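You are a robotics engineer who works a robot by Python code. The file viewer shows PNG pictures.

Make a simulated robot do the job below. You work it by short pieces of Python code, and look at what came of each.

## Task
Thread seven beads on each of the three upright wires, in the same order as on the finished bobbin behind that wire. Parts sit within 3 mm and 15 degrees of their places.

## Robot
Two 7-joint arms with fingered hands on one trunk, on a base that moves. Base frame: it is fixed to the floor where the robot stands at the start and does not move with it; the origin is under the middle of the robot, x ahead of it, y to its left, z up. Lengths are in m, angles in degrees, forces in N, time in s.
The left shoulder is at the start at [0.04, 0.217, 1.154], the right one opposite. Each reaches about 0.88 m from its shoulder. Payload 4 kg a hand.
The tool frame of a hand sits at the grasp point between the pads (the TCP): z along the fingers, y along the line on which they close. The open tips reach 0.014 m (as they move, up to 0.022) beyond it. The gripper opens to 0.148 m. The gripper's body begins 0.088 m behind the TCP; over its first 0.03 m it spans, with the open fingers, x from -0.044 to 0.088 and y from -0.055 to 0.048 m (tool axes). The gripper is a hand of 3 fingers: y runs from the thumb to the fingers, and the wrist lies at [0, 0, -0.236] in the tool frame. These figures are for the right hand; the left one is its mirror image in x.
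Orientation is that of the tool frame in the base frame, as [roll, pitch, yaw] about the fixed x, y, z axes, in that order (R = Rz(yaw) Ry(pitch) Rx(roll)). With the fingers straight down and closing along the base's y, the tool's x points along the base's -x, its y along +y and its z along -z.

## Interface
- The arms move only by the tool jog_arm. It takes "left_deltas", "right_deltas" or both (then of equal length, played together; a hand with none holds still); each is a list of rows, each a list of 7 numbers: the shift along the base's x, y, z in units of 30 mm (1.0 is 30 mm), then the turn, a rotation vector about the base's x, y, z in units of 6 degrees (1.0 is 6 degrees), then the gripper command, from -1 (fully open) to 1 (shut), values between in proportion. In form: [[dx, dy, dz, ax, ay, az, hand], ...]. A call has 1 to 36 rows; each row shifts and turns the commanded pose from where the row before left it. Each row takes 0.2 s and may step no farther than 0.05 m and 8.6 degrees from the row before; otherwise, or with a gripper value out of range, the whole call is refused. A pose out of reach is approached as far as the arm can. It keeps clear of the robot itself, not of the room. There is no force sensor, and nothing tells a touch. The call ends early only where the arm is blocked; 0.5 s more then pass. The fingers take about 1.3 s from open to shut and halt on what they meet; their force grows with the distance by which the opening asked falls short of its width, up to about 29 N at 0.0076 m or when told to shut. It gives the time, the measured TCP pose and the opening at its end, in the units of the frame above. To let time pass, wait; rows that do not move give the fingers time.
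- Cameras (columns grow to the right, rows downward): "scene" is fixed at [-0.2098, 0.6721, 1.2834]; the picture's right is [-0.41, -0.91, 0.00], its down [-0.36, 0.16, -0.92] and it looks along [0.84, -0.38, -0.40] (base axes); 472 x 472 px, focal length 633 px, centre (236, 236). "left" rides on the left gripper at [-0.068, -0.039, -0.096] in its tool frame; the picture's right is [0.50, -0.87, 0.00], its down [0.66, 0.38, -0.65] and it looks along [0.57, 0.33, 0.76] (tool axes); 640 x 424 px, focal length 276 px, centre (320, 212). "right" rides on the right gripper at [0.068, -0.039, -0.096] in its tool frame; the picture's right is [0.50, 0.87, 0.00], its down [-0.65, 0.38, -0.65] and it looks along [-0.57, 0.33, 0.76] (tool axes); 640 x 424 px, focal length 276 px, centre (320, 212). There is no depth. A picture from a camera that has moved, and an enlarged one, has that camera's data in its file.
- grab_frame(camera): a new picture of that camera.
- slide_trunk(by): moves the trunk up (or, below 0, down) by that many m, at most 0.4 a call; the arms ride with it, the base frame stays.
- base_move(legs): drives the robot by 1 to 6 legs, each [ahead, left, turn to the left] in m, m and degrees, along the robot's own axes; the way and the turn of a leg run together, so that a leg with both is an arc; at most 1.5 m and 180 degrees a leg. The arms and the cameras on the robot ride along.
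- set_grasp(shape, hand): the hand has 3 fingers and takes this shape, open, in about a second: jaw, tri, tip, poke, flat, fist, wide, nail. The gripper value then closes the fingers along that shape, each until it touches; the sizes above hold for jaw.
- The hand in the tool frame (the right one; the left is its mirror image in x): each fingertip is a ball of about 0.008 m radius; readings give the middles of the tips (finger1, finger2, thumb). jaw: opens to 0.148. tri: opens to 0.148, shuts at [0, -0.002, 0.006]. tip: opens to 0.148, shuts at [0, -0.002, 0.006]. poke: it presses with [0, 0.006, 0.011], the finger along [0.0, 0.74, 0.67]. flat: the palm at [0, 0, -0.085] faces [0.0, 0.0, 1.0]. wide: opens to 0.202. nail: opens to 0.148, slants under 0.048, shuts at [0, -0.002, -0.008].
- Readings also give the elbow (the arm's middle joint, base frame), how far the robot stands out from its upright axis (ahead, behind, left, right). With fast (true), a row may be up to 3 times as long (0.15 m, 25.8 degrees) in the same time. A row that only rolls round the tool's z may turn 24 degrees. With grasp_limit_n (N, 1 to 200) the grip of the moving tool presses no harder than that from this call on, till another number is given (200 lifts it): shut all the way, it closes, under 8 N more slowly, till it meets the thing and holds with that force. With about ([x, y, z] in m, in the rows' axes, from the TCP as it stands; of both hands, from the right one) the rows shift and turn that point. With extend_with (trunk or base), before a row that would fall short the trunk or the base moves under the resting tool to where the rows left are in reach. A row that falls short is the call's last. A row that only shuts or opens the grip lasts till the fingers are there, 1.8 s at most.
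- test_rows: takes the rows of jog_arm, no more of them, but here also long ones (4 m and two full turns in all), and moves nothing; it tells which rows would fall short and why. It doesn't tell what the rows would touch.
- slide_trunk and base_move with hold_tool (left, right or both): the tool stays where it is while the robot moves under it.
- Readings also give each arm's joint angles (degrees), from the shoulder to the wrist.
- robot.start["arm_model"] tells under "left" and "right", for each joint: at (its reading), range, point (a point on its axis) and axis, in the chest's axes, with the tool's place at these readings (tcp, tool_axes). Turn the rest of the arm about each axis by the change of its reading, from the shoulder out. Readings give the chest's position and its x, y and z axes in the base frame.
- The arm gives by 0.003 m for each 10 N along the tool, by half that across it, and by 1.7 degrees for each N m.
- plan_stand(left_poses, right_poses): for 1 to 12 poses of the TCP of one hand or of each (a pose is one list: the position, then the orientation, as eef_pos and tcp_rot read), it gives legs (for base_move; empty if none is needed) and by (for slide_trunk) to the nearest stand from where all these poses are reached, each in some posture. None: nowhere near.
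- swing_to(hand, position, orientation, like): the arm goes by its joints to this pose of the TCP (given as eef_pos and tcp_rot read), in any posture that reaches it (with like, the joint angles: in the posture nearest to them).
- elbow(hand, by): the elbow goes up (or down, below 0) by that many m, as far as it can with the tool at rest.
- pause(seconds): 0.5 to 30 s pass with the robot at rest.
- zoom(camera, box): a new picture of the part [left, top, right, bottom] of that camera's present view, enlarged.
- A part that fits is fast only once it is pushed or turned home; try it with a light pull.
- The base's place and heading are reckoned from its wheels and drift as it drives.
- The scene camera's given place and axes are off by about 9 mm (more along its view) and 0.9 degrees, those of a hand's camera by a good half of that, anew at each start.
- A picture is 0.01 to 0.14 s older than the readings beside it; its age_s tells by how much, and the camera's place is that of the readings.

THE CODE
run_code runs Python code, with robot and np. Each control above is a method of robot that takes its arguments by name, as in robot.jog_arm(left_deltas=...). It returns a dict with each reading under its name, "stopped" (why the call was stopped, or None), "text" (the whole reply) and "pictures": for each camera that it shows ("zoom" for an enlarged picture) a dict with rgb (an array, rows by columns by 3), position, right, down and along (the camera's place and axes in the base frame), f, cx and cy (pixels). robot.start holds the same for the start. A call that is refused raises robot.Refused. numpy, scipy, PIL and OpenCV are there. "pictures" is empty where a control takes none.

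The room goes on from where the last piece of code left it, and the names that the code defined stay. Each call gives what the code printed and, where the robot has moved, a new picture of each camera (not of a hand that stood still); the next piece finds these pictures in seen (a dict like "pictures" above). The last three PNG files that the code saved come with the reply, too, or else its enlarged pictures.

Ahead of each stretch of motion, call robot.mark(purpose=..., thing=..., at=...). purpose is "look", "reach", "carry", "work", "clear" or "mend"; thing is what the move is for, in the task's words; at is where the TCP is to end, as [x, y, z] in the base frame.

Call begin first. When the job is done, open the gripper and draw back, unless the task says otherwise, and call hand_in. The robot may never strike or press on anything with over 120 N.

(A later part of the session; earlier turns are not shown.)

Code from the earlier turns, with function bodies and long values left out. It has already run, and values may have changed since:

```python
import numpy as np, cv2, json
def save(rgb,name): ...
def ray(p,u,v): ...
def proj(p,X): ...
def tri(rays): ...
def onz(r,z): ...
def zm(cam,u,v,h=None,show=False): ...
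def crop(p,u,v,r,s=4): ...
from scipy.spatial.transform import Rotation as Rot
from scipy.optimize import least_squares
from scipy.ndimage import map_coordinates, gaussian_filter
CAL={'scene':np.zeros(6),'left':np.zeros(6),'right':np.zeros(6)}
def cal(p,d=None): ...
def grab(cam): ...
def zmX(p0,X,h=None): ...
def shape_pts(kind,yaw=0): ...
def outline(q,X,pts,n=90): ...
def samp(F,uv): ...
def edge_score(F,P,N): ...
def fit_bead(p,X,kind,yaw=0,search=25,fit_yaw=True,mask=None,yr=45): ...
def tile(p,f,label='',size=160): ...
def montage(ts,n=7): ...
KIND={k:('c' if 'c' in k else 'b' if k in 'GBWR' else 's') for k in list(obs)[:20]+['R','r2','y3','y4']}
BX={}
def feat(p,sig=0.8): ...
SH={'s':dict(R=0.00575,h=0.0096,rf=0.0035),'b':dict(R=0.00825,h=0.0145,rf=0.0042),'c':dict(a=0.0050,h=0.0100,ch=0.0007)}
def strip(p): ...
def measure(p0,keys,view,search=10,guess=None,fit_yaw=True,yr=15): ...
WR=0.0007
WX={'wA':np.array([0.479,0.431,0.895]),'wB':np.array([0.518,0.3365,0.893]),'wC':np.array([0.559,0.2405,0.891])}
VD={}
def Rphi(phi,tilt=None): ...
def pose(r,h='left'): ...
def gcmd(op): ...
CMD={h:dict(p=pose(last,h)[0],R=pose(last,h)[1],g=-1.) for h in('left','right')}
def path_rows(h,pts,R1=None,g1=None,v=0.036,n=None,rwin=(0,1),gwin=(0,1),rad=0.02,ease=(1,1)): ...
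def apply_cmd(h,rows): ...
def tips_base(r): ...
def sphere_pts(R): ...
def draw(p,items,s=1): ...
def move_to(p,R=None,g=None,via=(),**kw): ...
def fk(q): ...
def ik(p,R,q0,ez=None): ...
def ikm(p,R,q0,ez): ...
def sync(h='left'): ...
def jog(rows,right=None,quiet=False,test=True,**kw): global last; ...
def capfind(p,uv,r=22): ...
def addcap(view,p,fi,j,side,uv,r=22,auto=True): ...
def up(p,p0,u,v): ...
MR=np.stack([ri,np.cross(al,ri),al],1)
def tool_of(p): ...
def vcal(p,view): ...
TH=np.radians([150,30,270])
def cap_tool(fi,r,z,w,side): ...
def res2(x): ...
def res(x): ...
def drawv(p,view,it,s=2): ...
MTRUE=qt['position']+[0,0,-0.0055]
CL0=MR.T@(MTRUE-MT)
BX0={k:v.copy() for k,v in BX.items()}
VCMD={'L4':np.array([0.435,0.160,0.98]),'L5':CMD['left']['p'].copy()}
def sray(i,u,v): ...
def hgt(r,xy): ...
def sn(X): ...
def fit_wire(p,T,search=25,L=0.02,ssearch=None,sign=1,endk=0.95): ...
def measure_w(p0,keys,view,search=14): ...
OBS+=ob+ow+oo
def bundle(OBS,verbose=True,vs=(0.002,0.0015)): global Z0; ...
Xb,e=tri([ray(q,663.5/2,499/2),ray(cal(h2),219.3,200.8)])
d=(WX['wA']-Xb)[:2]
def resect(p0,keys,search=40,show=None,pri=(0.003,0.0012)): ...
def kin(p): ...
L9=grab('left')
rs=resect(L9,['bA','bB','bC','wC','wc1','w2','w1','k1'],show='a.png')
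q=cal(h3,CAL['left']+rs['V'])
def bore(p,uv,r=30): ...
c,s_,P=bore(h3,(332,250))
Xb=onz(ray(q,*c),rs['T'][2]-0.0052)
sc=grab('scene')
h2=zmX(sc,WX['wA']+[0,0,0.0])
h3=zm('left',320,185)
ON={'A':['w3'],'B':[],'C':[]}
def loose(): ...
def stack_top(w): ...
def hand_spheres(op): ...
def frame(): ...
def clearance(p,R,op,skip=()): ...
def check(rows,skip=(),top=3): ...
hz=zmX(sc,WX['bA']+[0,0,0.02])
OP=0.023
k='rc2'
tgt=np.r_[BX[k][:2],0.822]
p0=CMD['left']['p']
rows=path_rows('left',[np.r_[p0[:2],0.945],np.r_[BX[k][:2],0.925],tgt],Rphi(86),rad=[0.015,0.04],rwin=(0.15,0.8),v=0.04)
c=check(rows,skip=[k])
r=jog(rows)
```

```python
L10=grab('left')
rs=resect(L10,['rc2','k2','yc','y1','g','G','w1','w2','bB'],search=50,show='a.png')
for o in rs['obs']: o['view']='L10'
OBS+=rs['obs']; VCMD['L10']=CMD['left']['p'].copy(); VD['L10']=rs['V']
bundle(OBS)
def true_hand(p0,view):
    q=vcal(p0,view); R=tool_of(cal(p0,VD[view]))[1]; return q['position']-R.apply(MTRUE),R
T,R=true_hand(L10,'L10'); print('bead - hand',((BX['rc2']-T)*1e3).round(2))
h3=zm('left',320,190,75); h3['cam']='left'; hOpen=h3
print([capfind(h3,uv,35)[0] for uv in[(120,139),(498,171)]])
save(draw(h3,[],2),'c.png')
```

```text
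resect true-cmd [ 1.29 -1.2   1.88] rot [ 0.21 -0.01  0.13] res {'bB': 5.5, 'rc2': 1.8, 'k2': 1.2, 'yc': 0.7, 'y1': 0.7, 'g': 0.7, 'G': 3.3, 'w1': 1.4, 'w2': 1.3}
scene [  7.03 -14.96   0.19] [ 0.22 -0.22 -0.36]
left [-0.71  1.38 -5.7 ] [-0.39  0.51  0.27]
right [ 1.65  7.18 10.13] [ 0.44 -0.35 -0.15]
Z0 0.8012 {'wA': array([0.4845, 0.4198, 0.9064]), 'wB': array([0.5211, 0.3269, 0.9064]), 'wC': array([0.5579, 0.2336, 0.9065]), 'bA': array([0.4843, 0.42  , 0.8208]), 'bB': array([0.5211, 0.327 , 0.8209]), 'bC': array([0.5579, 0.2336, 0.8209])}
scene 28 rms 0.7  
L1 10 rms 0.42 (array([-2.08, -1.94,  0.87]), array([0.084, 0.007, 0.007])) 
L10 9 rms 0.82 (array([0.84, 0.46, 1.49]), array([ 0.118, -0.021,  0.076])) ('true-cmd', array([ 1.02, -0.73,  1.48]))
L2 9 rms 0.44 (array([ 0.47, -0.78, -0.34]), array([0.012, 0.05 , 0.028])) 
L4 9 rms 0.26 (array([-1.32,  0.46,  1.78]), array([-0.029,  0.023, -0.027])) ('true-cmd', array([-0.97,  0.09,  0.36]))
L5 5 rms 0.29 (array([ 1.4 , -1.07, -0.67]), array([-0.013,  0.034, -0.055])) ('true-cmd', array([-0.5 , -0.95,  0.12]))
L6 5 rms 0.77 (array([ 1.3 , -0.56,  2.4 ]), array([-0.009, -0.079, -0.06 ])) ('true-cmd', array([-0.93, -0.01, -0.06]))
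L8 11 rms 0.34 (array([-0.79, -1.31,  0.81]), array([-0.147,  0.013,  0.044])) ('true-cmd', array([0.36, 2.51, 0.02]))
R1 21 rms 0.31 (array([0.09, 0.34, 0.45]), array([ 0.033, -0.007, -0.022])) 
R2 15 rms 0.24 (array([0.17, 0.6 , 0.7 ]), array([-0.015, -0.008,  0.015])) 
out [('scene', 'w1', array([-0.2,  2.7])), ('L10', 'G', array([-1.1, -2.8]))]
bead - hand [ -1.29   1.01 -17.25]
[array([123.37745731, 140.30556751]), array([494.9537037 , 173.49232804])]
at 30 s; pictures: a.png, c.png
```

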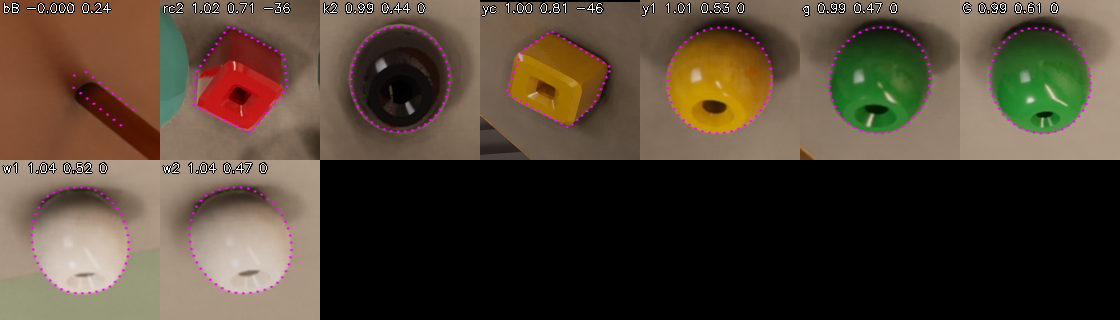

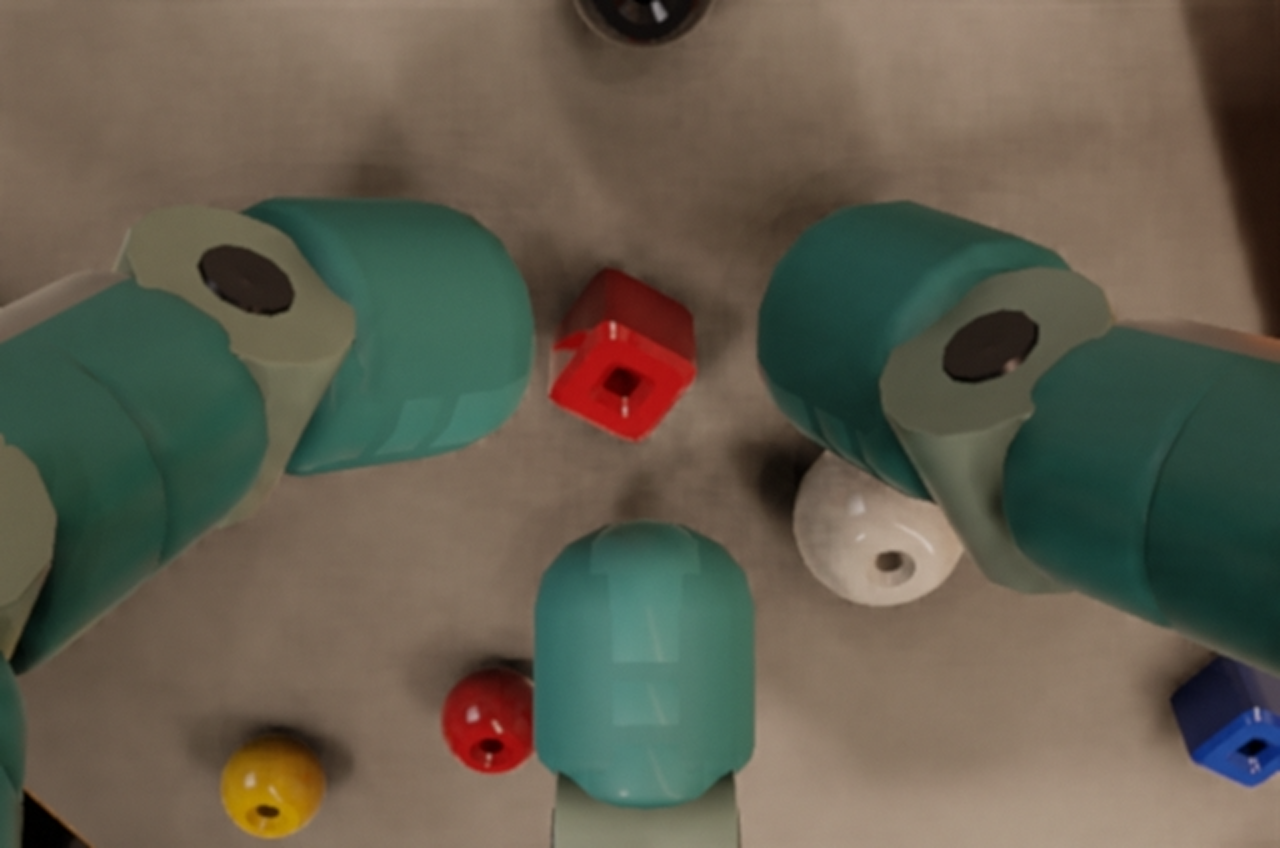

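```python
OBS=[o for o in OBS if not(o['view']=='L10' and o['k']=='bB')]
for o in OBS:
    if o['view']=='scene' and o['k'] in('w1','w2','w4'): o['sig']=2.0
d=(BX['rc2']-T)[:2]
def caps():
    h=zm('left',320,190,75); h['cam']='left'; return np.array([capfind(h,uv,35)[0] for uv in[(122,140),(496,172)]]).round(1),h
c0=np.array([capfind(hOpen,uv,35)[0] for uv in[(120,139),(498,171)]])
tgt=np.r_[CMD['left']['p'][:2]+d,0.8115]
robot.mark(purpose='reach',thing='red cube bead for the left wire',at=tgt.tolist())
r=jog(path_rows('left',[tgt],n=3)); print(r['left_fingertips'])
c,h3=caps(); print((c-c0).round(1))
L11=grab('left'); rs=resect(L11,['rc2','k2','yc','y1','g','G'],search=50)
sc=grab('scene'); h2=zmX(sc,BX['rc2']+[0,0,0.01])
save(draw(h2,[],2),'b.png'); save(draw(h3,[],2),'c.png')
```

```text
t=31.1 n=3 p=[0.4392 0.2974 0.8138] err mm=[ 0.7 -2.   2.3] rot err=[-0.22  0.   -0.3 ] open=0.0236 q=[  84   64 -106  128 -132   90   66] elb z=1.1282
[[-0.0161, 0.0102, 0.0059], [0.0149, 0.0097, 0.006], [-0.0002, -0.0193, 0.0062]]
[[ 0.7 -0.4]
 [ 0.5 -0.2]]
resect true-cmd [ 0.8  -1.21  2.82] rot [ 0.   -0.05 -0.05] res {'rc2': 0.3, 'k2': 0.8, 'yc': 0.4, 'y1': 1.0, 'g': 0.5, 'G': 1.4}
at 31 s; pictures: scene, left, b.png, c.png
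```

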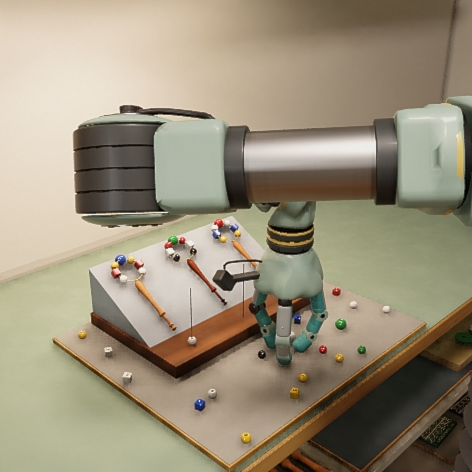

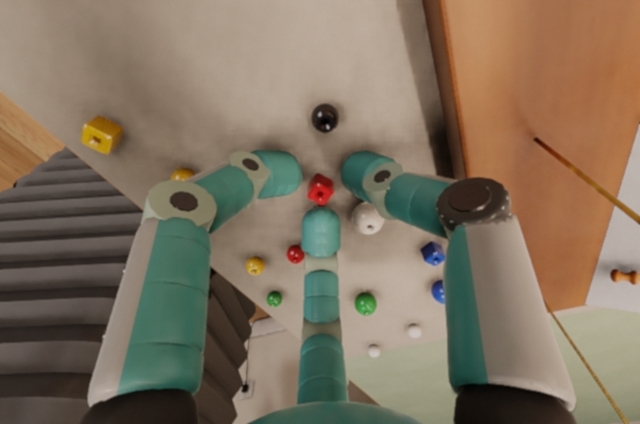

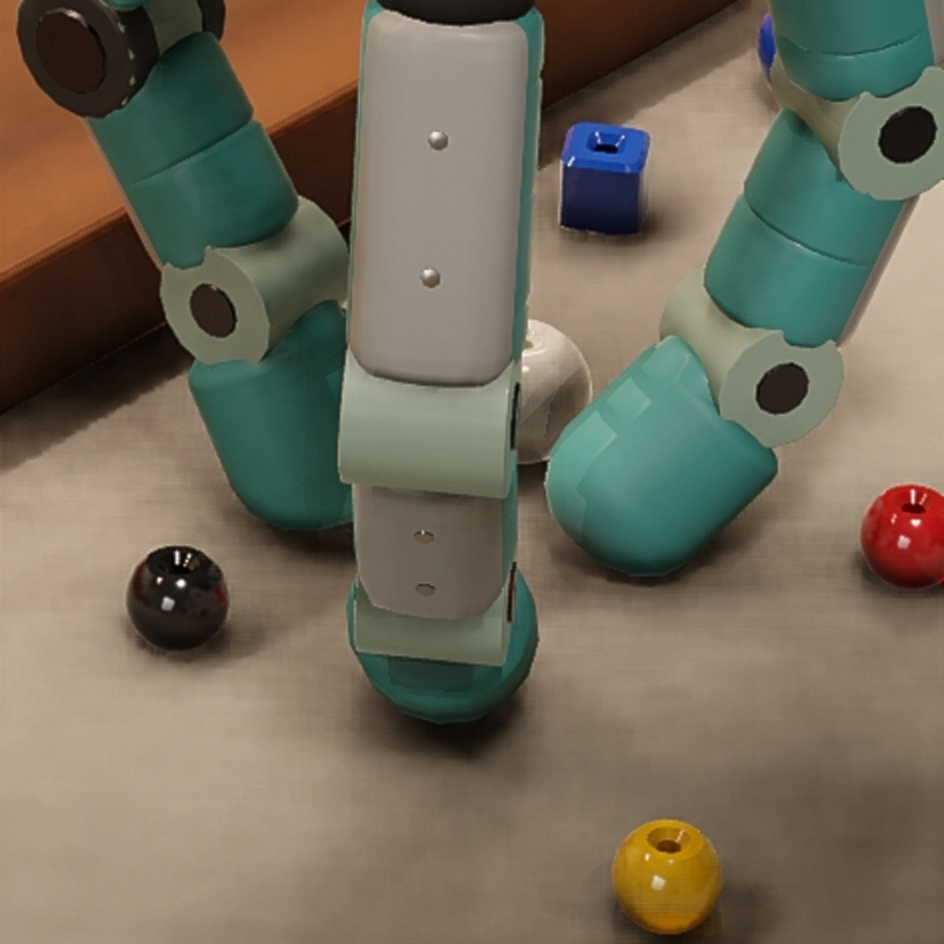

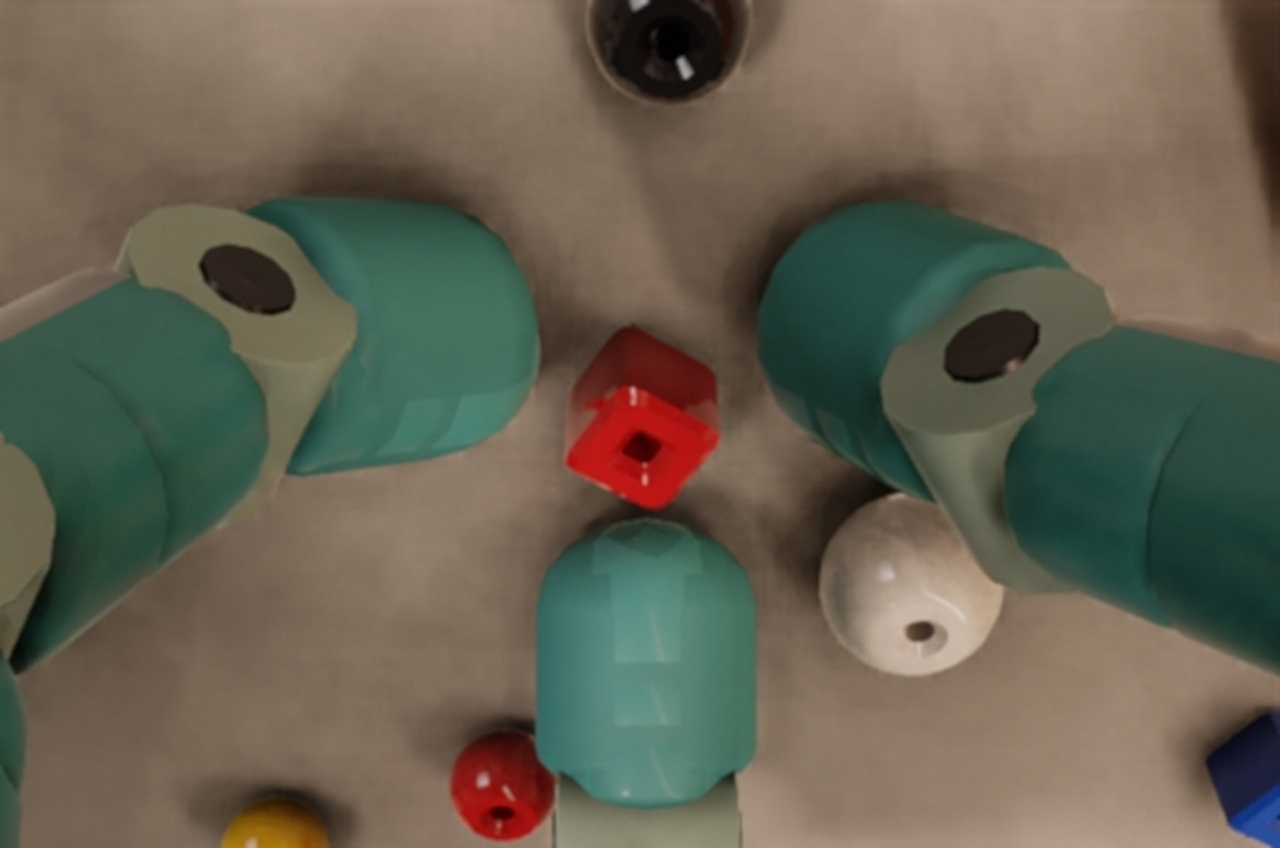

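```python
r=jog([[0,0,0,0,0,0,1.0]],grasp_limit_n=4); print(r['left_fingertips'])
L12=grab('left'); rs=resect(L12,['k2','yc','y1','g','G'],search=50)
h3=zm('left',320,185); h3['cam']='left'; hA=h3
save(draw(h3,[],2),'c.png')
```

```text
t=31.9 n=1 p=[0.4388 0.2982 0.8145] err mm=[ 0.3 -1.2  3. ] rot err=[-0.31 -0.04 -0.3 ] open=0.0095 q=[  84   64 -106  128 -132   89   66] elb z=1.1306
[[-0.0114, 0.0065, 0.0054], [0.0112, 0.0069, 0.006], [-0.0003, -0.0128, 0.0061]]
resect true-cmd [ 1.01 -1.75  3.21] rot [ 0.01 -0.01 -0.03] res {'k2': 0.2, 'yc': 0.4, 'y1': 1.1, 'g': 0.7, 'G': 1.2}
at 32 s; pictures: scene, left, c.png
```

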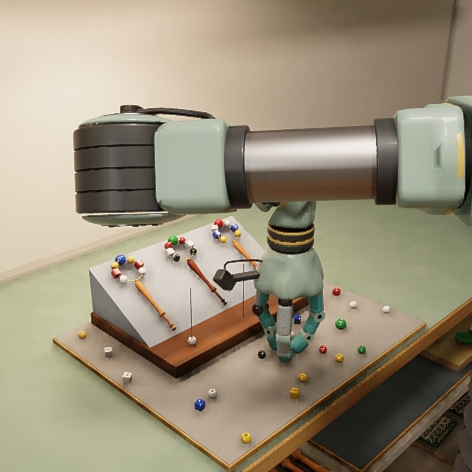

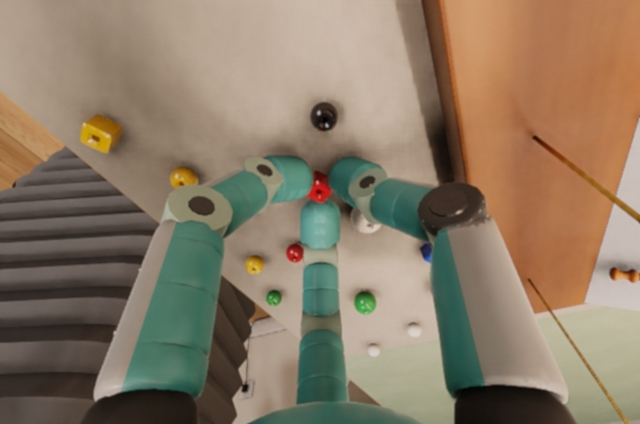

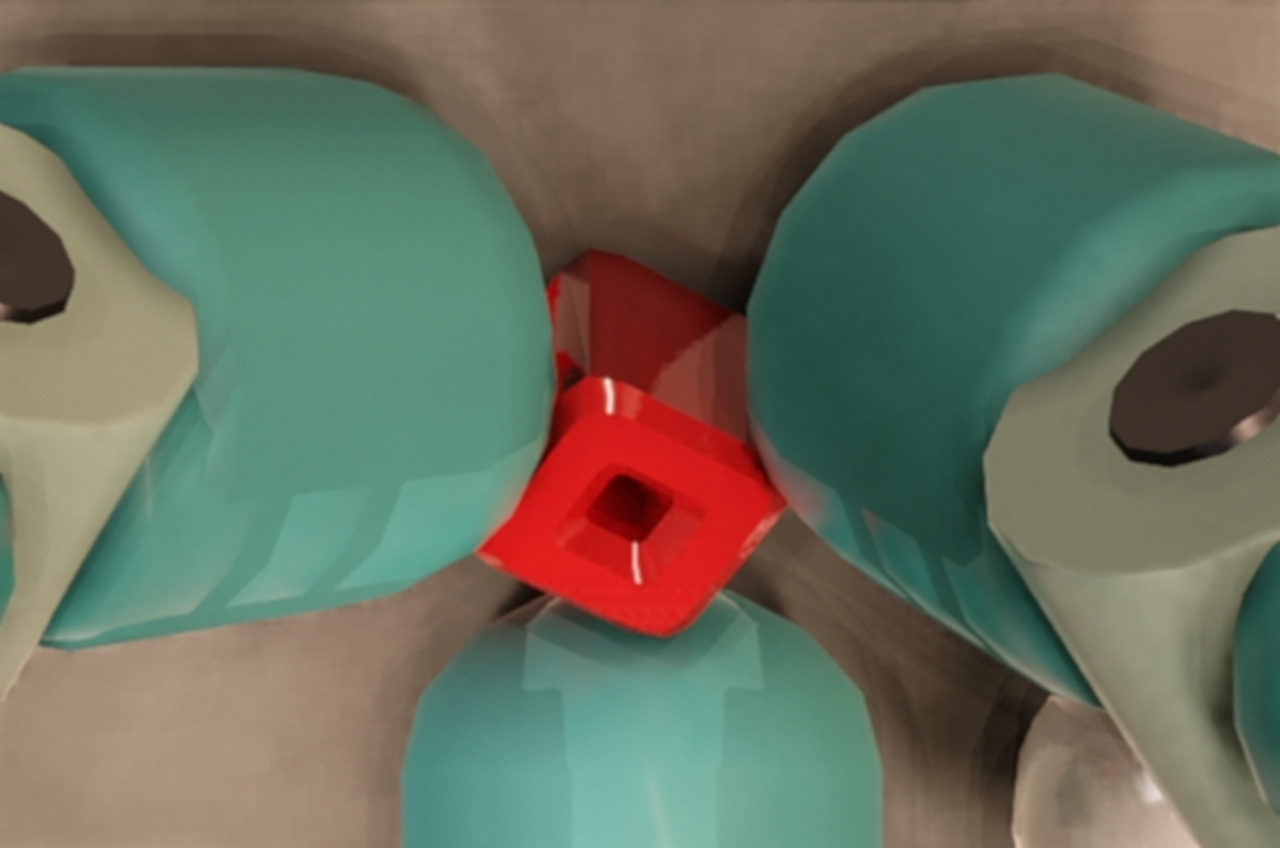

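```python
def toolcam(p):
    Rc=MR@Rot.from_rotvec(CAL['left'][3:]).as_matrix()
    return dict(position=MTRUE,right=Rc[:,0],down=Rc[:,1],along=Rc[:,2],f=p['f'],cx=p['cx'],cy=p['cy'])
def find_bore(p,kind,zc,r=28,guess=None):
    """bore mouth (bottom of the top countersink) in the tool frame"""
    qt=toolcam(p); zb=zc-SH[kind]['h']/2+0.0011
    F=gaussian_filter(np.asarray(p['rgb']).astype(float).sum(2),0.8); c0=proj(qt,[0,0,zb])
    s=lambda Q:map_coordinates(F,[Q[...,1]-.5,Q[...,0]-.5],order=1)
    t=np.linspace(0,2*np.pi,40,endpoint=False); best=None
    for yw in (np.radians(np.arange(0,90,7.5)) if kind=='c' else [0]):
        rr=0.00135/(np.maximum(abs(np.cos(t)),abs(np.sin(t))) if kind=='c' else 1)+0*t
        P=proj(qt,np.stack([rr*np.cos(t+yw),rr*np.sin(t+yw),zb+0*t],1))-c0; N=P/np.linalg.norm(P,axis=1)[:,None]
        def score(D):
            i=s(D[:,None]+P-N*1.8); o=s(D[:,None]+P+N*1.8); g=(o-i)/(o+i+20); return (np.sign(g)*np.sqrt(np.abs(g))).mean(1)
        g=np.arange(-r,r+.1,1.); D=(c0 if guess is None else np.array(guess))+np.stack(np.meshgrid(g,g),-1).reshape(-1,2); c=D[score(D).argmax()]
        g=np.arange(-2,2.1,.25); D=c+np.stack(np.meshgrid(g,g),-1).reshape(-1,2); sc_=score(D); c=D[sc_.argmax()]
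        if best is None or sc_.max()>best[0]: best=(sc_.max(),c,P+c)
    X=onz(ray(qt,*best[1]),zb)
    return dict(X=X,uv=best[1],score=best[0],P=best[2])
def held_pic():
    h=zm('left',320,185); h['cam']='left'; return h
def held_tile(h,b,r=110,s=3):
    im=crop(h,322,225,r,s)
    for e in b['P'][::2]: cv2.circle(im,tuple(np.round(((e-[322,225]+r)*s-.5)*16).astype(int)),12,(0,255,255),-1,cv2.LINE_AA,4)
    return im
HELD=dict(k='rc2',zc=rs['T'][2]-BX['rc2'][2])
b=find_bore(hA,'c',HELD['zc']); print(HELD,b['X']*1e3,b['uv'],b['score'])
PHI={'A':41,'B':35,'C':31}; KOFF={'A':np.array([0.0,0.0015,0.0003]),'B':np.zeros(3),'C':np.zeros(3)}
def hover_target(w,b,gap=0.004):
    R=Rphi(PHI[w]); z=WX['w'+w][2]+WR+gap+HELD['zc']+SH[KIND[HELD['k']]]['h']/2
    return np.r_[WX['w'+w][:2]-R.apply(b['X'])[:2],z]-KOFF[w]
tgt=hover_target('A',b); p0=CMD['left']['p']
rows=path_rows('left',[np.r_[p0[:2],0.86],np.r_[p0[:2]*.6+tgt[:2]*.4,0.94],tgt+[0,0,0.012],tgt],Rphi(PHI['A']),rad=[0.025,0.03,0.012],rwin=(0.2,0.85),v=0.03)
c=check(rows,skip=['rc2']); assert c>0.001
robot.mark(purpose='carry',thing='red cube bead to the left wire',at=tgt.tolist())
r=jog(rows); print(r['left_fingertips'])
h3=held_pic(); b2=find_bore(h3,'c',HELD['zc']); print(b2['X']*1e3,b2['uv'],b2['score'])
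sc=grab('scene'); h2=zmX(sc,WX['wA']+[0,0,0.01])
save(np.hstack([held_tile(hA,b),held_tile(h3,b2),crop(h2,236,236,55,6)]),'b.png')
```

```text
{'k': 'rc2', 'zc': np.float64(0.008483671998292475)} [-1.30982585 -0.29590877  4.583672  ] [314.55717958 254.43960699] 0.49050811062499233
clear mm [('wA', np.float64(6.8), 10), ('W', np.float64(7.9), 0), ('r1', np.float64(13.2), 0)]
t=34.8 n=11 p=[0.4828 0.4163 0.9235] err mm=[-0.9 -0.9 -0.8] rot err=[ 0.09 -0.03  0.1 ] open=0.0114 q=[ 110   74 -113  113 -118  102  -13] elb z=1.1814
[[-0.0112, 0.0059, 0.0054], [0.0102, 0.0067, 0.006], [0.0, -0.0132, 0.0046]]
[-0.88298713 -0.57945775  4.583672  ] [320.30717958 256.68960699] 0.6344340035015665
at 35 s; pictures: scene, left, b.png
```

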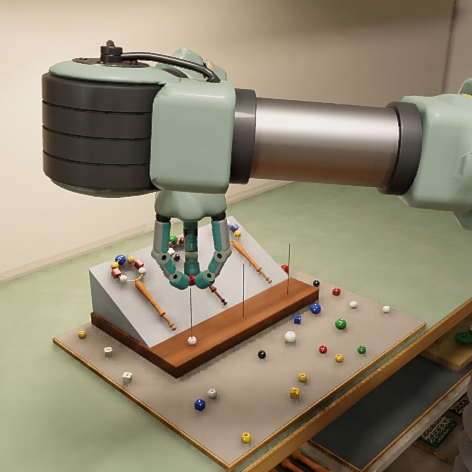

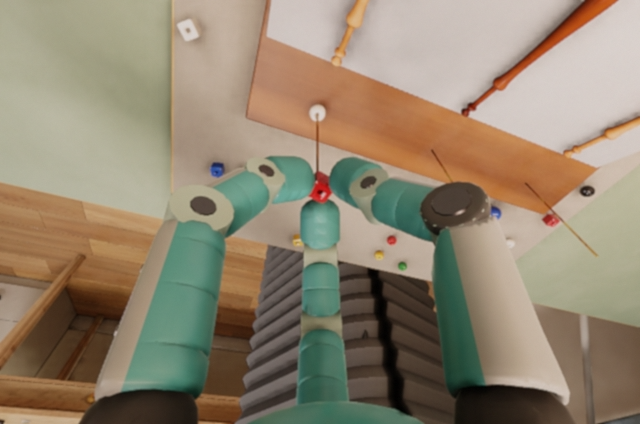

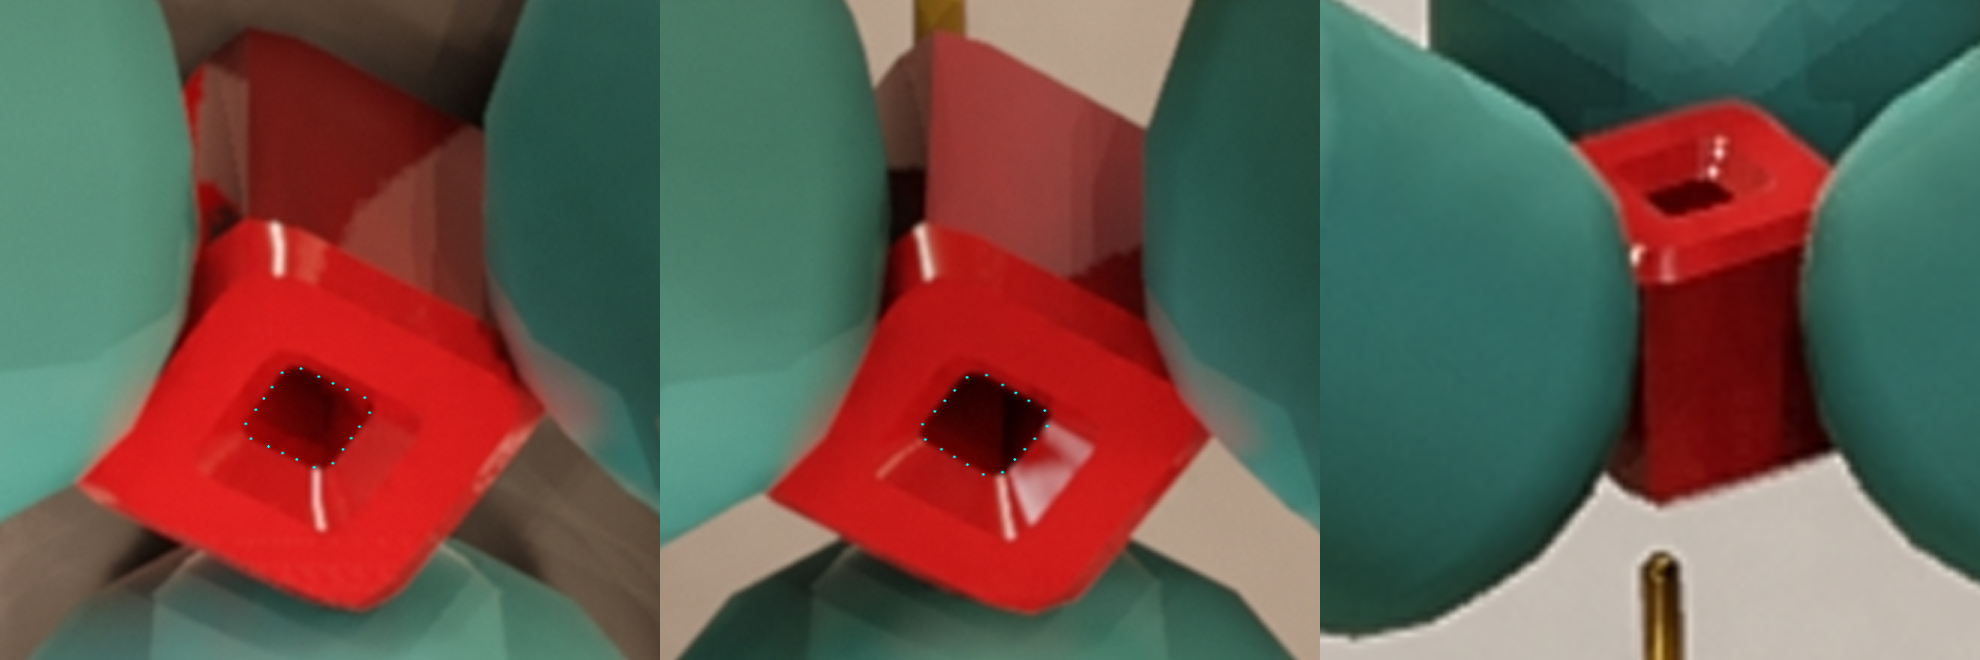

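```python
def occluded(p0,X,op=0.010,margin=0.004):
    """is the point X hidden by the hand in a hand picture (by the sphere model)"""
    t,R=tool_of(p0); t=CMD['left']['p']; Hs=hand_spheres(op)[:63]; Xt=R.inv().apply(X-t); d=Xt-MTRUE; L=np.linalg.norm(d); d/=L
    v=Hs[:,:3]-MTRUE; s=v@d; return bool(((np.linalg.norm(v-s[:,None]*d,axis=1)<Hs[:,3]+margin*s/L)&(s<L)).any())
def hidden_by_stand(o,X,skipw=None):
    U,Nn,O=frame(); P=X+(o-X)*np.linspace(0.02,0.9,150)[:,None]
    s=(P[:,:2]-O)@U; n=(P[:,:2]-O)@Nn; h=P[:,2]-Z0
    m=0.007 if X[2]<Z0+0.015 else -0.001
    hid=((abs(s)<.15+m)&(n>-.0255-m)&(n<.169)&(h<.02+m)).any() or ((abs(s)<.147+m)&(n>.036)&(n<.167)&(h<.02+m+(n-.036)*.542)).any()
    for w in 'ABC':
        if w==skipw: continue
        d=np.linalg.norm(P[:,:2]-WX['w'+w][:2],axis=1)
        hid=hid or ((d<0.007)&(P[:,2]<WX['w'+w][2]+.004)).any() or (bool(ON[w]) and ((d<0.015)&(P[:,2]<stack_top(w)+.006)).any())
    return hid
def visible(p0,op=0.010,exclude=()):
    t,R=tool_of(p0); q=cal(p0); q['position']=CMD['left']['p']+R.apply(MTRUE); ks=[]
    for k in loose()+['wA','wB','wC']+['b'+w for w in 'ABC' if not ON[w]]:
        if k in exclude or k==HELD.get('k'): continue
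        X=BX[k] if k in KIND else WX[k]; zc=(X-q['position'])@q['along']
        if zc<0.03: continue
        u,v=proj(q,X); m=10+0.012*276/zc
        if not(m<u<640-m and m<v<424-m): continue
        if occluded(p0,X,op,0.008 if k in KIND else 0.004) or hidden_by_stand(q['position'],X,None if k in KIND else k[1]): continue
        if k[0]=='w' and k not in KIND and occluded(p0,X-[0,0,.015],op): continue
        ks.append(k)
    return ks
def wire_line(h,q,w,z0,z1,search=45):
    """lateral pixel offset of the wire's line between two heights against the camera model q"""
    F=feat(h,0.7); zs=np.linspace(z0,z1,40); X=np.c_[np.tile(WX['w'+w][:2],(40,1)),zs]; P=proj(q,X); e=P[-1]-P[0]; e/=np.linalg.norm(e); n=np.array([-e[1],e[0]])
    wd=(WR*q['f']/((X-q['position'])@q['along']))[:,None,None]; ts=np.arange(-search,search,.2); G=P[:,None]+ts[None,:,None]*n
    nm=lambda x:np.linalg.norm(x,axis=-1)
    E=np.sqrt(np.sqrt(nm(samp(F,G-n*(wd+1))-samp(F,G-n*(wd-1)))*nm(samp(F,G+n*(wd+1))-samp(F,G+n*(wd-1))))).mean(0)
    t=ts[E.argmax()]; return P[20]+t*n,X[20],t,E.max()
def gap_centre(h2,Xg):
    """middle of the slit between the two near fingertips in the scene picture"""
    im=np.asarray(h2['rgb']).astype(float); teal=gaussian_filter((im[...,1]-im[...,0])/(im.sum(2)+30),0.6); u0,v0=proj(cal(h2),Xg); out=[]
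    for v in range(int(v0)-12,int(v0)+16):
        row=teal[v]; lo=int(u0)-28; seg=row[lo:lo+57]; j=lo+gaussian_filter(seg,1.5).argmin(); thr=0.075
        if row[j]>thr*0.7: continue
        a=j
        while row[a]<thr and a>j-60: a-=1
        b=j
        while row[b]<thr and b<j+60: b+=1
        ua=a+(row[a]-thr)/(row[a]-row[a+1]+1e-9); ub=b-(row[b]-thr)/(row[b]-row[b-1]+1e-9); out.append((ub-ua,(ua+ub)/2+.5,v+.5))
    out=np.array(sorted(out)[:8]); return out[:,1:].mean(0),out[:,0].mean()
def align(w,name='b.png',guess=None):
    L=grab('left'); ks=visible(L); rs=resect(L,ks,search=40)
    h3=held_pic(); kind=KIND[HELD['k']]; b=find_bore(h3,kind,HELD['zc'],guess=guess)
    q=cal(h3,CAL['left']+rs['V']); Xb=onz(ray(q,*b['uv']),rs['T'][2]-b['X'][2]); W=WX['w'+w]
    uvw,Xw,t,e_=wire_line(h3,q,w,W[2]-0.022,W[2]-0.010)
    lat=np.array([np.cos(np.radians(PHI[w]-90)),np.sin(np.radians(PHI[w]-90))]); radl=np.array([-lat[1],lat[0]])
    dW=(onz(ray(q,*uvw),Xw[2])-Xw)[:2]
    d1=(Xb-W)[:2]-lat*(dW@lat)
    sc=grab('scene'); h2=zmX(sc,W+[0,0,0.01]); qs=cal(h2); uvg,gw=gap_centre(h2,Xb-[0,0,0.003])
    vd=(W-qs['position'])[:2]; vd/=np.linalg.norm(vd); sl=np.array([vd[1],-vd[0]])
    fw=fit_wire(h2,W,search=10,L=0.008 if len(ON[w])>4 else 0.02,ssearch=5); dS=(hgt(ray(qs,*fw['uv']),W)-W)[:2]@sl
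    Xg=hgt(ray(qs,*uvg),W[:2]-vd*0.006); s2=(Xg-W)[:2]@sl-dS
    print(f"bore tool {np.round(b['X']*1e3,2)} uv {b['uv'].round(1)} score {b['score']:.2f}; wire line off {dW@lat*1e3:.2f} ({e_:.2f}); hand-cam offset {(d1*1e3).round(2)} lat {d1@lat*1e3:.2f} rad {d1@radl*1e3:.2f}; along scene-right: hand {d1@sl*1e3:.2f} slit {s2*1e3:.2f} (width {gw:.1f}px, wire {dS*1e3:.2f}); bottom over tip {(rs['T'][2]-HELD['zc']-SH[kind]['h']/2-W[2]-WR)*1e3:.1f}")
    im=crop(h2,236,236,55,6)
    for e,col in((proj(qs,Xb),(0,255,255)),(uvg,(255,0,255)),(proj(qs,np.r_[W[:2],Xb[2]]),(255,255,0))): cv2.circle(im,tuple(np.round((e-236+55)*6).astype(int)),3,col,-1)
    save(np.hstack([held_tile(h3,b),im]),name)
    return dict(d=d1,s2=s2,sl=sl,lat=lat,radl=radl,rs=rs,b=b,Xb=Xb,h2=h2,h3=h3)
A=align('A')
```

```text
resect true-cmd [-1.04  0.16 -0.14] rot [-0.12  0.03  0.04] res {'wC': 0.6, 'bB': 1.4, 'bC': 0.8, 'g': 0.5, 'y1': 0.9, 'wc1': 0.7}
bore tool [-0.88 -0.58  4.58] uv [320.3 256.7] score 0.63; wire line off -0.37 (0.63); hand-cam offset [-0.68 -2.11] lat 1.15 rad -1.89; along scene-right: hand 2.22 slit 2.35 (width 29.2px, wire 0.16); bottom over tip 3.6
at 35 s; pictures: b.png
```

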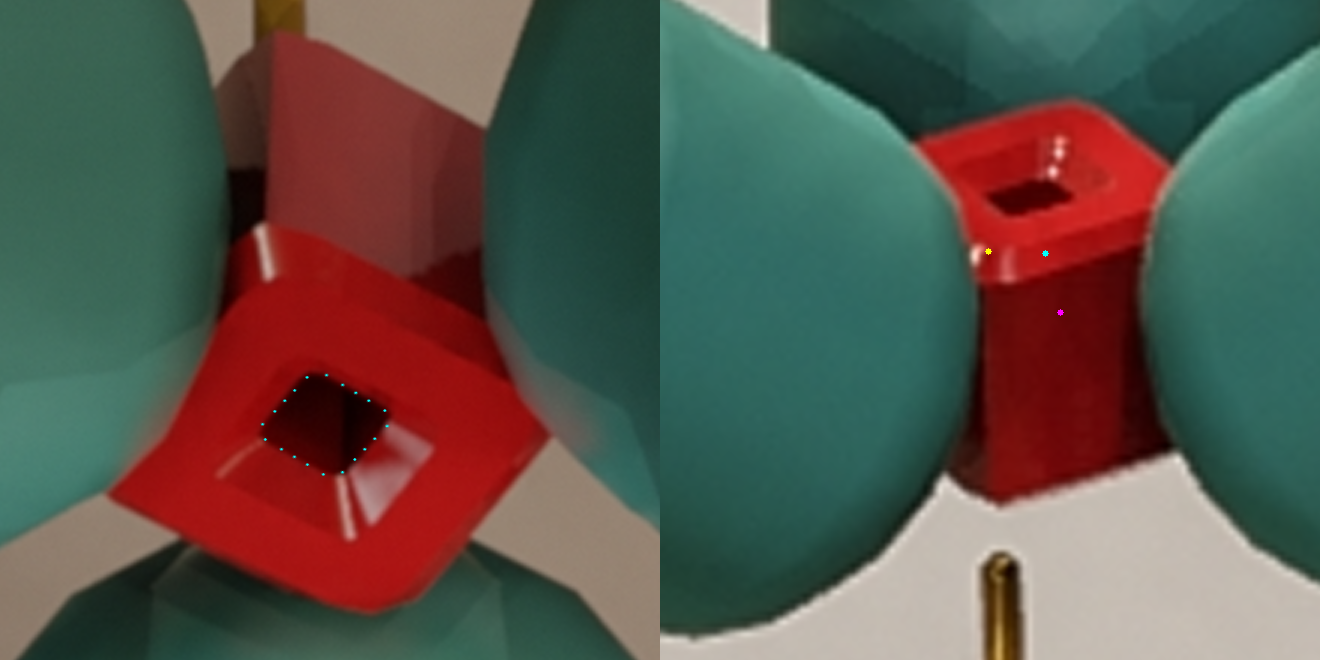

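```python
def insert_rows(d,depth,gap=0.004,g=None):
    g=CMD['left']['g'] if g is None else g
    zs=[0.15*gap,0.5*gap,gap+0.0005,gap+0.0045]; fr=[0.75,1,1,1]
    if depth>zs[-1]+0.001:
        rest=depth-zs[-1]; n=int(np.ceil(rest/0.0125))+1; w=np.sin(np.pi*(np.arange(n)+.9)/(n+.5)); zs+=list(zs[-1]+rest*np.cumsum(w)/w.sum()); fr+=[1]*n
    else: zs[-1]=depth
    P=np.vstack([[0,0,0],np.c_[np.outer(fr,d),-np.array(zs)]])
    return [[*map(float,x/0.03),0.,0.,0.,float(g)] for x in np.diff(P,axis=0)]
def two(a,ua,b,ub): return np.linalg.solve(np.array([ua,ub]),[a,b])
d=two(0.0013,A['sl'],0.00115,A['lat']); print(d)
A1=A; cmdA1=CMD['left']['p'].copy()
depth=A['rs']['T'][2]-HELD['zc']-0.005-(stack_top('A')+0.003); print(depth)
rows=insert_rows(-d,depth); print(np.round(np.array(rows)[:,2]*30,1)); check(rows,skip=['rc2','wA'])
robot.mark(purpose='carry',thing='red cube bead onto the left wire',at=(CMD['left']['p']+np.r_[-d,-depth]).tolist())
r=jog(rows); print(r['left_fingertips'])
h3=held_pic(); sc=grab('scene'); h2=zmX(sc,WX['bA']+[0,0,0.03])
save(np.hstack([crop(h3,322,212,210,1.5)[:630,:630],crop(h2,236,236,210,1.5)[:630,:630]]),'b.png')
```

```text
[ 0.00011926 -0.00142009]
0.0772972669147518
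[ -0.6  -1.4  -2.5  -4.   -5.3 -10.3 -13.5 -14.4 -12.8  -9.   -3.6]
clear mm [('base', np.float64(11.3), 10), ('bobbins', np.float64(19.9), 10), ('ramp', np.float64(21.6), 10)]
t=37.4 n=11 p=[0.4824 0.4188 0.8465] err mm=[-1.2  0.2 -0.5] rot err=[0.13 0.06 0.1 ] open=0.011 q=[  98   74 -114  112 -120   89   -7] elb z=1.1601
[[-0.0112, 0.0059, 0.0054], [0.0114, 0.0064, 0.0046], [-0.0002, -0.013, 0.006]]
at 37 s; pictures: scene, left, b.png
```

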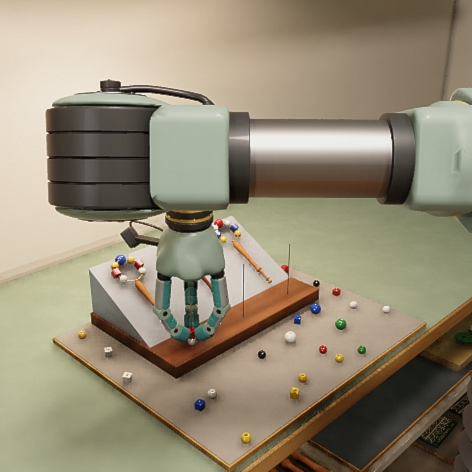

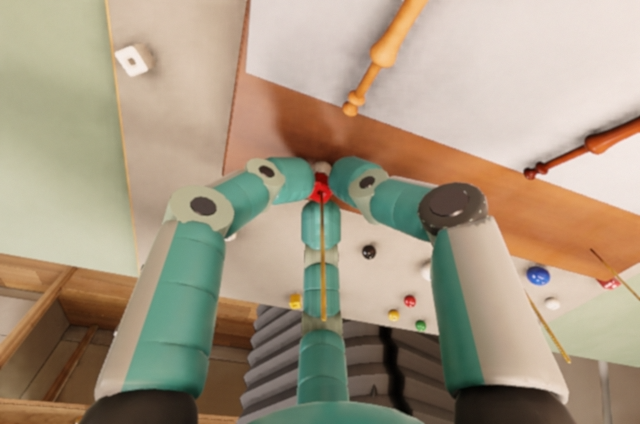

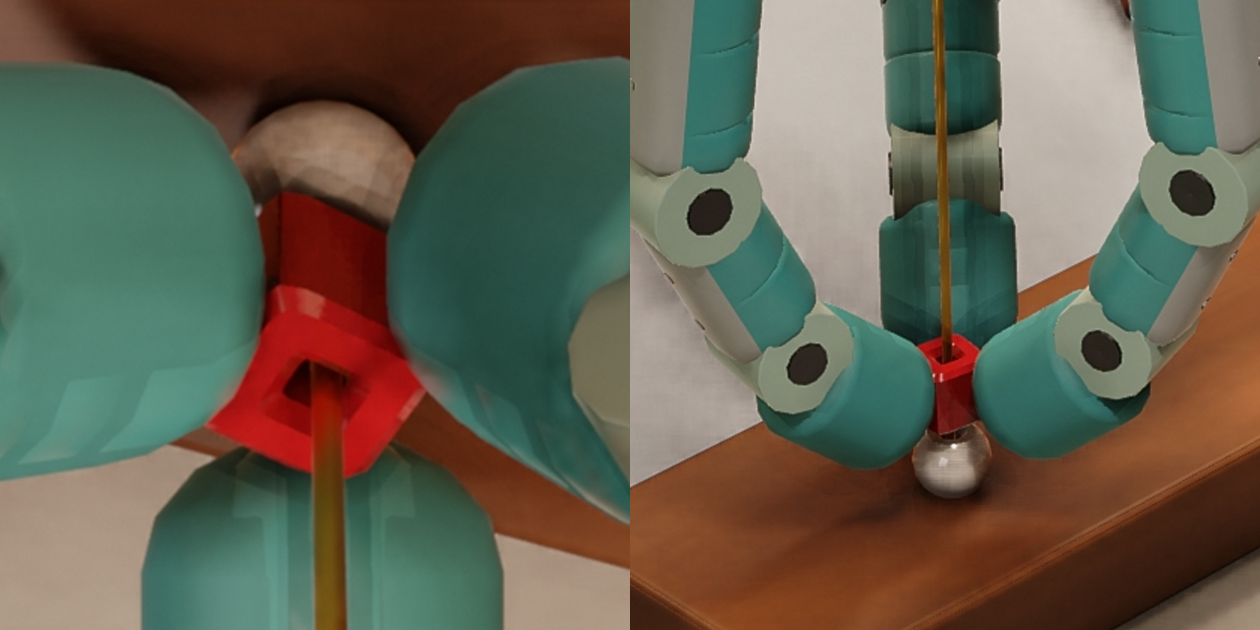

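```python
NV=[20]
def keep(rs,cmd=None):
    v=f'V{NV[0]}'; NV[0]+=1
    for o in rs['obs']: o['view']=v
    OBS.extend(rs['obs']); VD[v]=rs['V']; VCMD[v]=CMD['left']['p'].copy() if cmd is None else cmd; return v
TIE={}
def bundle(OBS,verbose=True,vs=(0.002,0.0015)):
    global Z0
    from scipy.sparse import lil_matrix
    bk=sorted({o['k'] for o in OBS if o['k'] in KIND}); wk=['wA','wB','wC','bA','bB','bC']+list(TIE)
    views=sorted({o['view'] for o in OBS if o['p']['cam']!='scene'}); cams=['scene','left','right']
    x0=np.r_[np.concatenate([CAL[c] for c in cams]),Z0,np.ravel([BX0[k][:2] for k in bk]),np.ravel([TIE[k] if k in TIE else WX[k] for k in wk]),np.ravel([VD.get(v,np.zeros(6)) for v in views])]
    VP={v:[o['p'] for o in OBS if o['view']==v][0] for v in views+['scene']}
    ks=bk+wk; av=views+['scene']
    ik_=np.array([ks.index(o['k']) for o in OBS]); iv=np.array([av.index(o['view']) for o in OBS]); UV=np.array([o['uv'] for o in OBS])
    f=np.array([o['p']['f'] for o in OBS]); cc=np.array([[o['p']['cx'],o['p']['cy']] for o in OBS]); sg=np.array([o.get('sig',0.7 if o['p']['cam']=='scene' or o['k'] not in KIND else 1.0) for o in OBS])
    Rn=Rot.from_matrix([np.stack([VP[v]['right'],VP[v]['down'],VP[v]['along']],1) for v in av]); Pn=np.array([VP[v]['position'] for v in av]); ic=np.array([cams.index(VP[v]['cam']) for v in av])
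    hz=np.array([SH[KIND[k]]['h']/2 for k in bk]); nb,nw=len(bk),len(wk); jc=[av.index(v) for v in VCMD]; TC_=np.array([VCMD[v] for v in VCMD]); RM=Rot.from_matrix(MR.T)
    def unpack(x):
        C=x[:18].reshape(3,6); X=np.vstack([np.c_[x[19:19+2*nb].reshape(-1,2),x[18]+hz],x[19+2*nb:19+2*nb+3*nw].reshape(-1,3)]); V=np.vstack([x[19+2*nb+3*nw:].reshape(-1,6),np.zeros(6)]); return C,X,V
    def res(x,split=False):
        C,X,V=unpack(x); D=C[ic]+V; Pt=Pn+Rn.apply(D[:,:3]); Rt=Rn*Rot.from_rotvec(D[:,3:])
        Y=np.einsum('nji,nj->ni',Rt.as_matrix()[iv],X[ik_]-Pt[iv]); r=(cc+f[:,None]*Y[:,:2]/Y[:,2:]-UV)/sg[:,None]
        tc=(Pt-(Rn*Rot.from_rotvec(V[:,3:])*RM).apply(MTRUE))[jc]-TC_
        if split: return r,tc
        W=X[nb:nb+6]
        return np.r_[r.ravel(),C[0]/np.r_[.006,.006,.009,[.012]*3],(C[1]-np.r_[CL0,0,0,0])/np.r_[[.0001]*3,[.007]*3],C[2]/np.r_[[.005]*3,[.007]*3],(V/np.r_[[vs[0]]*3,[vs[1]]*3]).ravel(),tc.ravel()/0.0012,(W[:3,2]-W[:3,2].mean())/.0002,(W[3:,2]-W[3:,2].mean())/.0002,(W[:3,:2]-W[3:,:2]).ravel()/.0002]
    o=least_squares(res,x0,loss='soft_l1',f_scale=1.5,x_scale=1e-3)
    C,X,V=unpack(o.x); CAL.update({c:C[i].copy() for i,c in enumerate(cams)}); Z0=o.x[18]; VD.update({v:V[i] for i,v in enumerate(views)})
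    for i,k in enumerate(ks):
        if k in TIE: TIE[k]=X[i]
        elif k in KIND:
            if k not in MOVED: BX[k]=X[i].copy()
            BX0[k]=X[i].copy()
        else: WX[k]=X[i].copy()
    r,tc=res(o.x,True); TCM.clear(); TCM.update({v:t for v,t in zip(VCMD,tc)})
    if verbose:
        for i,c in enumerate(cams[:2]): print(c,(C[i][:3]*1e3).round(2),np.degrees(C[i][3:]).round(2))
        print('Z0',round(Z0,4),{k:WX[k].round(4) for k in WX})
        print('rms',{v:round(float(np.sqrt((r[iv==i]**2).mean())),2) for i,v in enumerate(av)})
        print('true-cmd',{v:(t*1e3).round(1).tolist() for v,t in TCM.items()})
        print('out',[(ob['view'],ob['k'],ri.round(1)) for ri,ob in zip(r,OBS) if np.abs(ri).max()>2.5])
MOVED=set(); TCM={}
def tie(A,uvs,v):
    n=f'T{len(TIE)}'; TIE[n]=A['Xb'].copy()
    OBS.append(dict(k=n,p=strip(A['h3']),uv=A['b']['uv'],view=v,sig=1.0)); OBS.append(dict(k=n,p=strip(A['h2']),uv=np.array(uvs,float),view='scene',sig=0.7))
v=keep(A1['rs'],cmdA1); tie(A1,(242.7,214.8),v)
L=grab('left'); ks=visible(L); print(ks); rs=resect(L,[k for k in ks if k!='wA']+['wA'],search=45,show='a.png'); keep(rs)
bundle(OBS)
```

```text
['w2', 'y1', 'r1', 'k2', 'wc1', 'wA', 'bC']
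resect true-cmd [-1.22  0.36 -0.44] rot [-0.13 -0.05  0.03] res {'bC': 1.8, 'wA': 0.2, 'w2': 2.5, 'y1': 0.2, 'r1': 0.4, 'k2': 1.3, 'wc1': 0.9}
scene [  5.84 -14.46   0.15] [ 0.27 -0.14 -0.32]
left [-0.7   1.37 -5.71] [-0.46  0.4   0.31]
Z0 0.8015 {'wA': array([0.4845, 0.4198, 0.9067]), 'wB': array([0.5211, 0.3267, 0.9067]), 'wC': array([0.5578, 0.2334, 0.9069]), 'bA': array([0.4844, 0.4198, 0.8211]), 'bB': array([0.5211, 0.3267, 0.8213]), 'bC': array([0.5578, 0.2335, 0.8213])}
rms {'L1': 0.43, 'L10': 0.63, 'L2': 0.48, 'L4': 0.25, 'L5': 0.27, 'L6': 0.78, 'L8': 0.28, 'R1': 0.28, 'R2': 0.22, 'V20': 0.23, 'V21': 0.43, 'scene': 0.5}
true-cmd {'L4': [-0.8, 0.0, 0.4], 'L5': [-0.6, -1.0, 0.2], 'L6': [-1.0, -0.1, 0.0], 'L8': [0.8, 2.1, 0.5], 'L10': [1.2, -0.5, 1.4], 'V20': [-0.5, -0.3, 0.3], 'V21': [-0.9, 0.2, -0.2]}
out []
at 37 s; pictures: a.png
```

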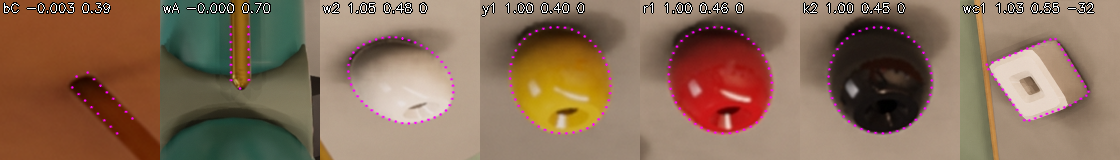

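```python
NAME={'w':'white bead','y':'yellow bead','k':'black bead','r':'red bead','rc':'red cube bead','bc':'blue cube bead','wc':'white cube bead','B':'big blue bead','G':'big green bead','R':'big red bead'}
WN={'A':'left wire','B':'middle wire','C':'right wire'}
def nm(k): return NAME[k.rstrip('1234')]
OPEN={'s':0.021,'c':0.023,'b':0.026}
def scan_phi(k,op=None,z=None,tilt=None):
    op=op or OPEN[KIND[k]]; out=[]
    for ph in range(-90,165,5):
        c=clearance(np.r_[BX[k][:2],Z0+0.0135],Rphi(ph,tilt),op,[k]); a=min(c,key=c.get); out.append((ph,a,round(c[a]*1e3)))
    return out
def leave_and_reach(w,k,phi,zh=0.8215,op=None,tilt=None,off=(0,0),dry=False):
    """let go on wire w, rise off it and come down over bead k"""
    op=op or OPEN[KIND[k]]; p0=CMD['left']['p']; tgt=np.r_[BX[k][:2]+off,zh]; g0=CMD['left']['g']; CMD['left']['g']=gcmd(op)
    zt=WX['w'+w][2]+0.034
    if HELD.get('k'): ON[w].append(HELD['k'])
    hk=HELD.pop('k',None)
    rows=path_rows('left',[np.r_[p0[:2],max(zt,p0[2]+0.015)],np.r_[tgt[:2],zt-0.005],tgt],Rphi(phi,tilt),rad=[0.014,0.05],rwin=(0.25,0.85),v=0.04)
    rows=rows[:-1]+[[x*.75 for x in rows[-1][:6]]+[rows[-1][6]],[x*.25 for x in rows[-1][:6]]+[rows[-1][6]]]
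    c=check(rows,skip=[k]); t=robot.test_rows(left_deltas=rows)['text']; CMD['left']['g']=g0
    if dry or c<0.0015 or not t.startswith('every row is in reach'):
        if hk: HELD['k']=ON[w].pop()
        print('NOT MOVED',t[:300]); return
    robot.mark(purpose='clear',thing=f'{nm(ON[w][-1])} on the {WN[w]}',at=p0.tolist())
    jog([[0,0,0,0,0,0,gcmd(op)]],quiet=True)
    robot.mark(purpose='reach',thing=nm(k),at=tgt.tolist())
    return jog(rows)
def locate(k,name='a.png',op=None):
    """where the bead stands from the hand's axis, by the hand camera"""
    L=grab('left'); ks=visible(L,op or OPEN[KIND[k]],exclude=[k]); rs=resect(L,ks+[k],search=45)
    o=[o for o in rs['obs'] if o['k']==k][0]; X=onz(ray(cal(o['p'],CAL['left']+rs['V']),*o['uv']),BX[k][2])
    print(k,'bead - hand',((X-rs['T'])*1e3).round(2),'bead - model',((X-BX[k])*1e3).round(2),'yaw',round(o['yaw']))
    save(montage(rs['tiles'],7),name); return X,rs
print(scan_phi('y2')[14:36])
r=leave_and_reach('A','y2',25)
X,rs=locate('y2')
```

```text
[(-20, 'yc', 1), (-15, 'yc', 3), (-10, 'yc', 5), (-5, 'yc', 6), (0, 'yc', 8), (5, 'yc', 10), (10, 'yc', 12), (15, 'yc', 13), (20, 'yc', 12), (25, 'yc', 10), (30, 'yc', 8), (35, 'yc', 6), (40, 'yc', 4), (45, 'yc', 2), (50, 'yc', 0), (55, 'yc', -1), (60, 'yc', -3), (65, 'yc', -4), (70, 'yc', -5), (75, 'yc', -5), (80, 'yc', -5), (85, 'yc', -4)]
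clear mm [('wA', np.float64(2.0), 0), ('yc', np.float64(11.3), 13), ('base', np.float64(12.3), 0)]
t=41.8 n=14 p=[0.3747 0.3067 0.8235] err mm=[-0.9 -2.1  2. ] rot err=[0.03 0.22 0.3 ] open=0.0207 q=[  91   71 -116  141 -136   88   12] elb z=1.1451
resect true-cmd [-1.55 -0.46  2.24] rot [-0.   -0.04  0.03] res {'r1': 0.3, 'y4': 0.3, 'y2': 0.6}
y2 bead - hand [  1.52   0.5  -17.47] bead - model [-0.02  0.04  0.  ] yaw 0
at 42 s; pictures: scene, left, a.png
```

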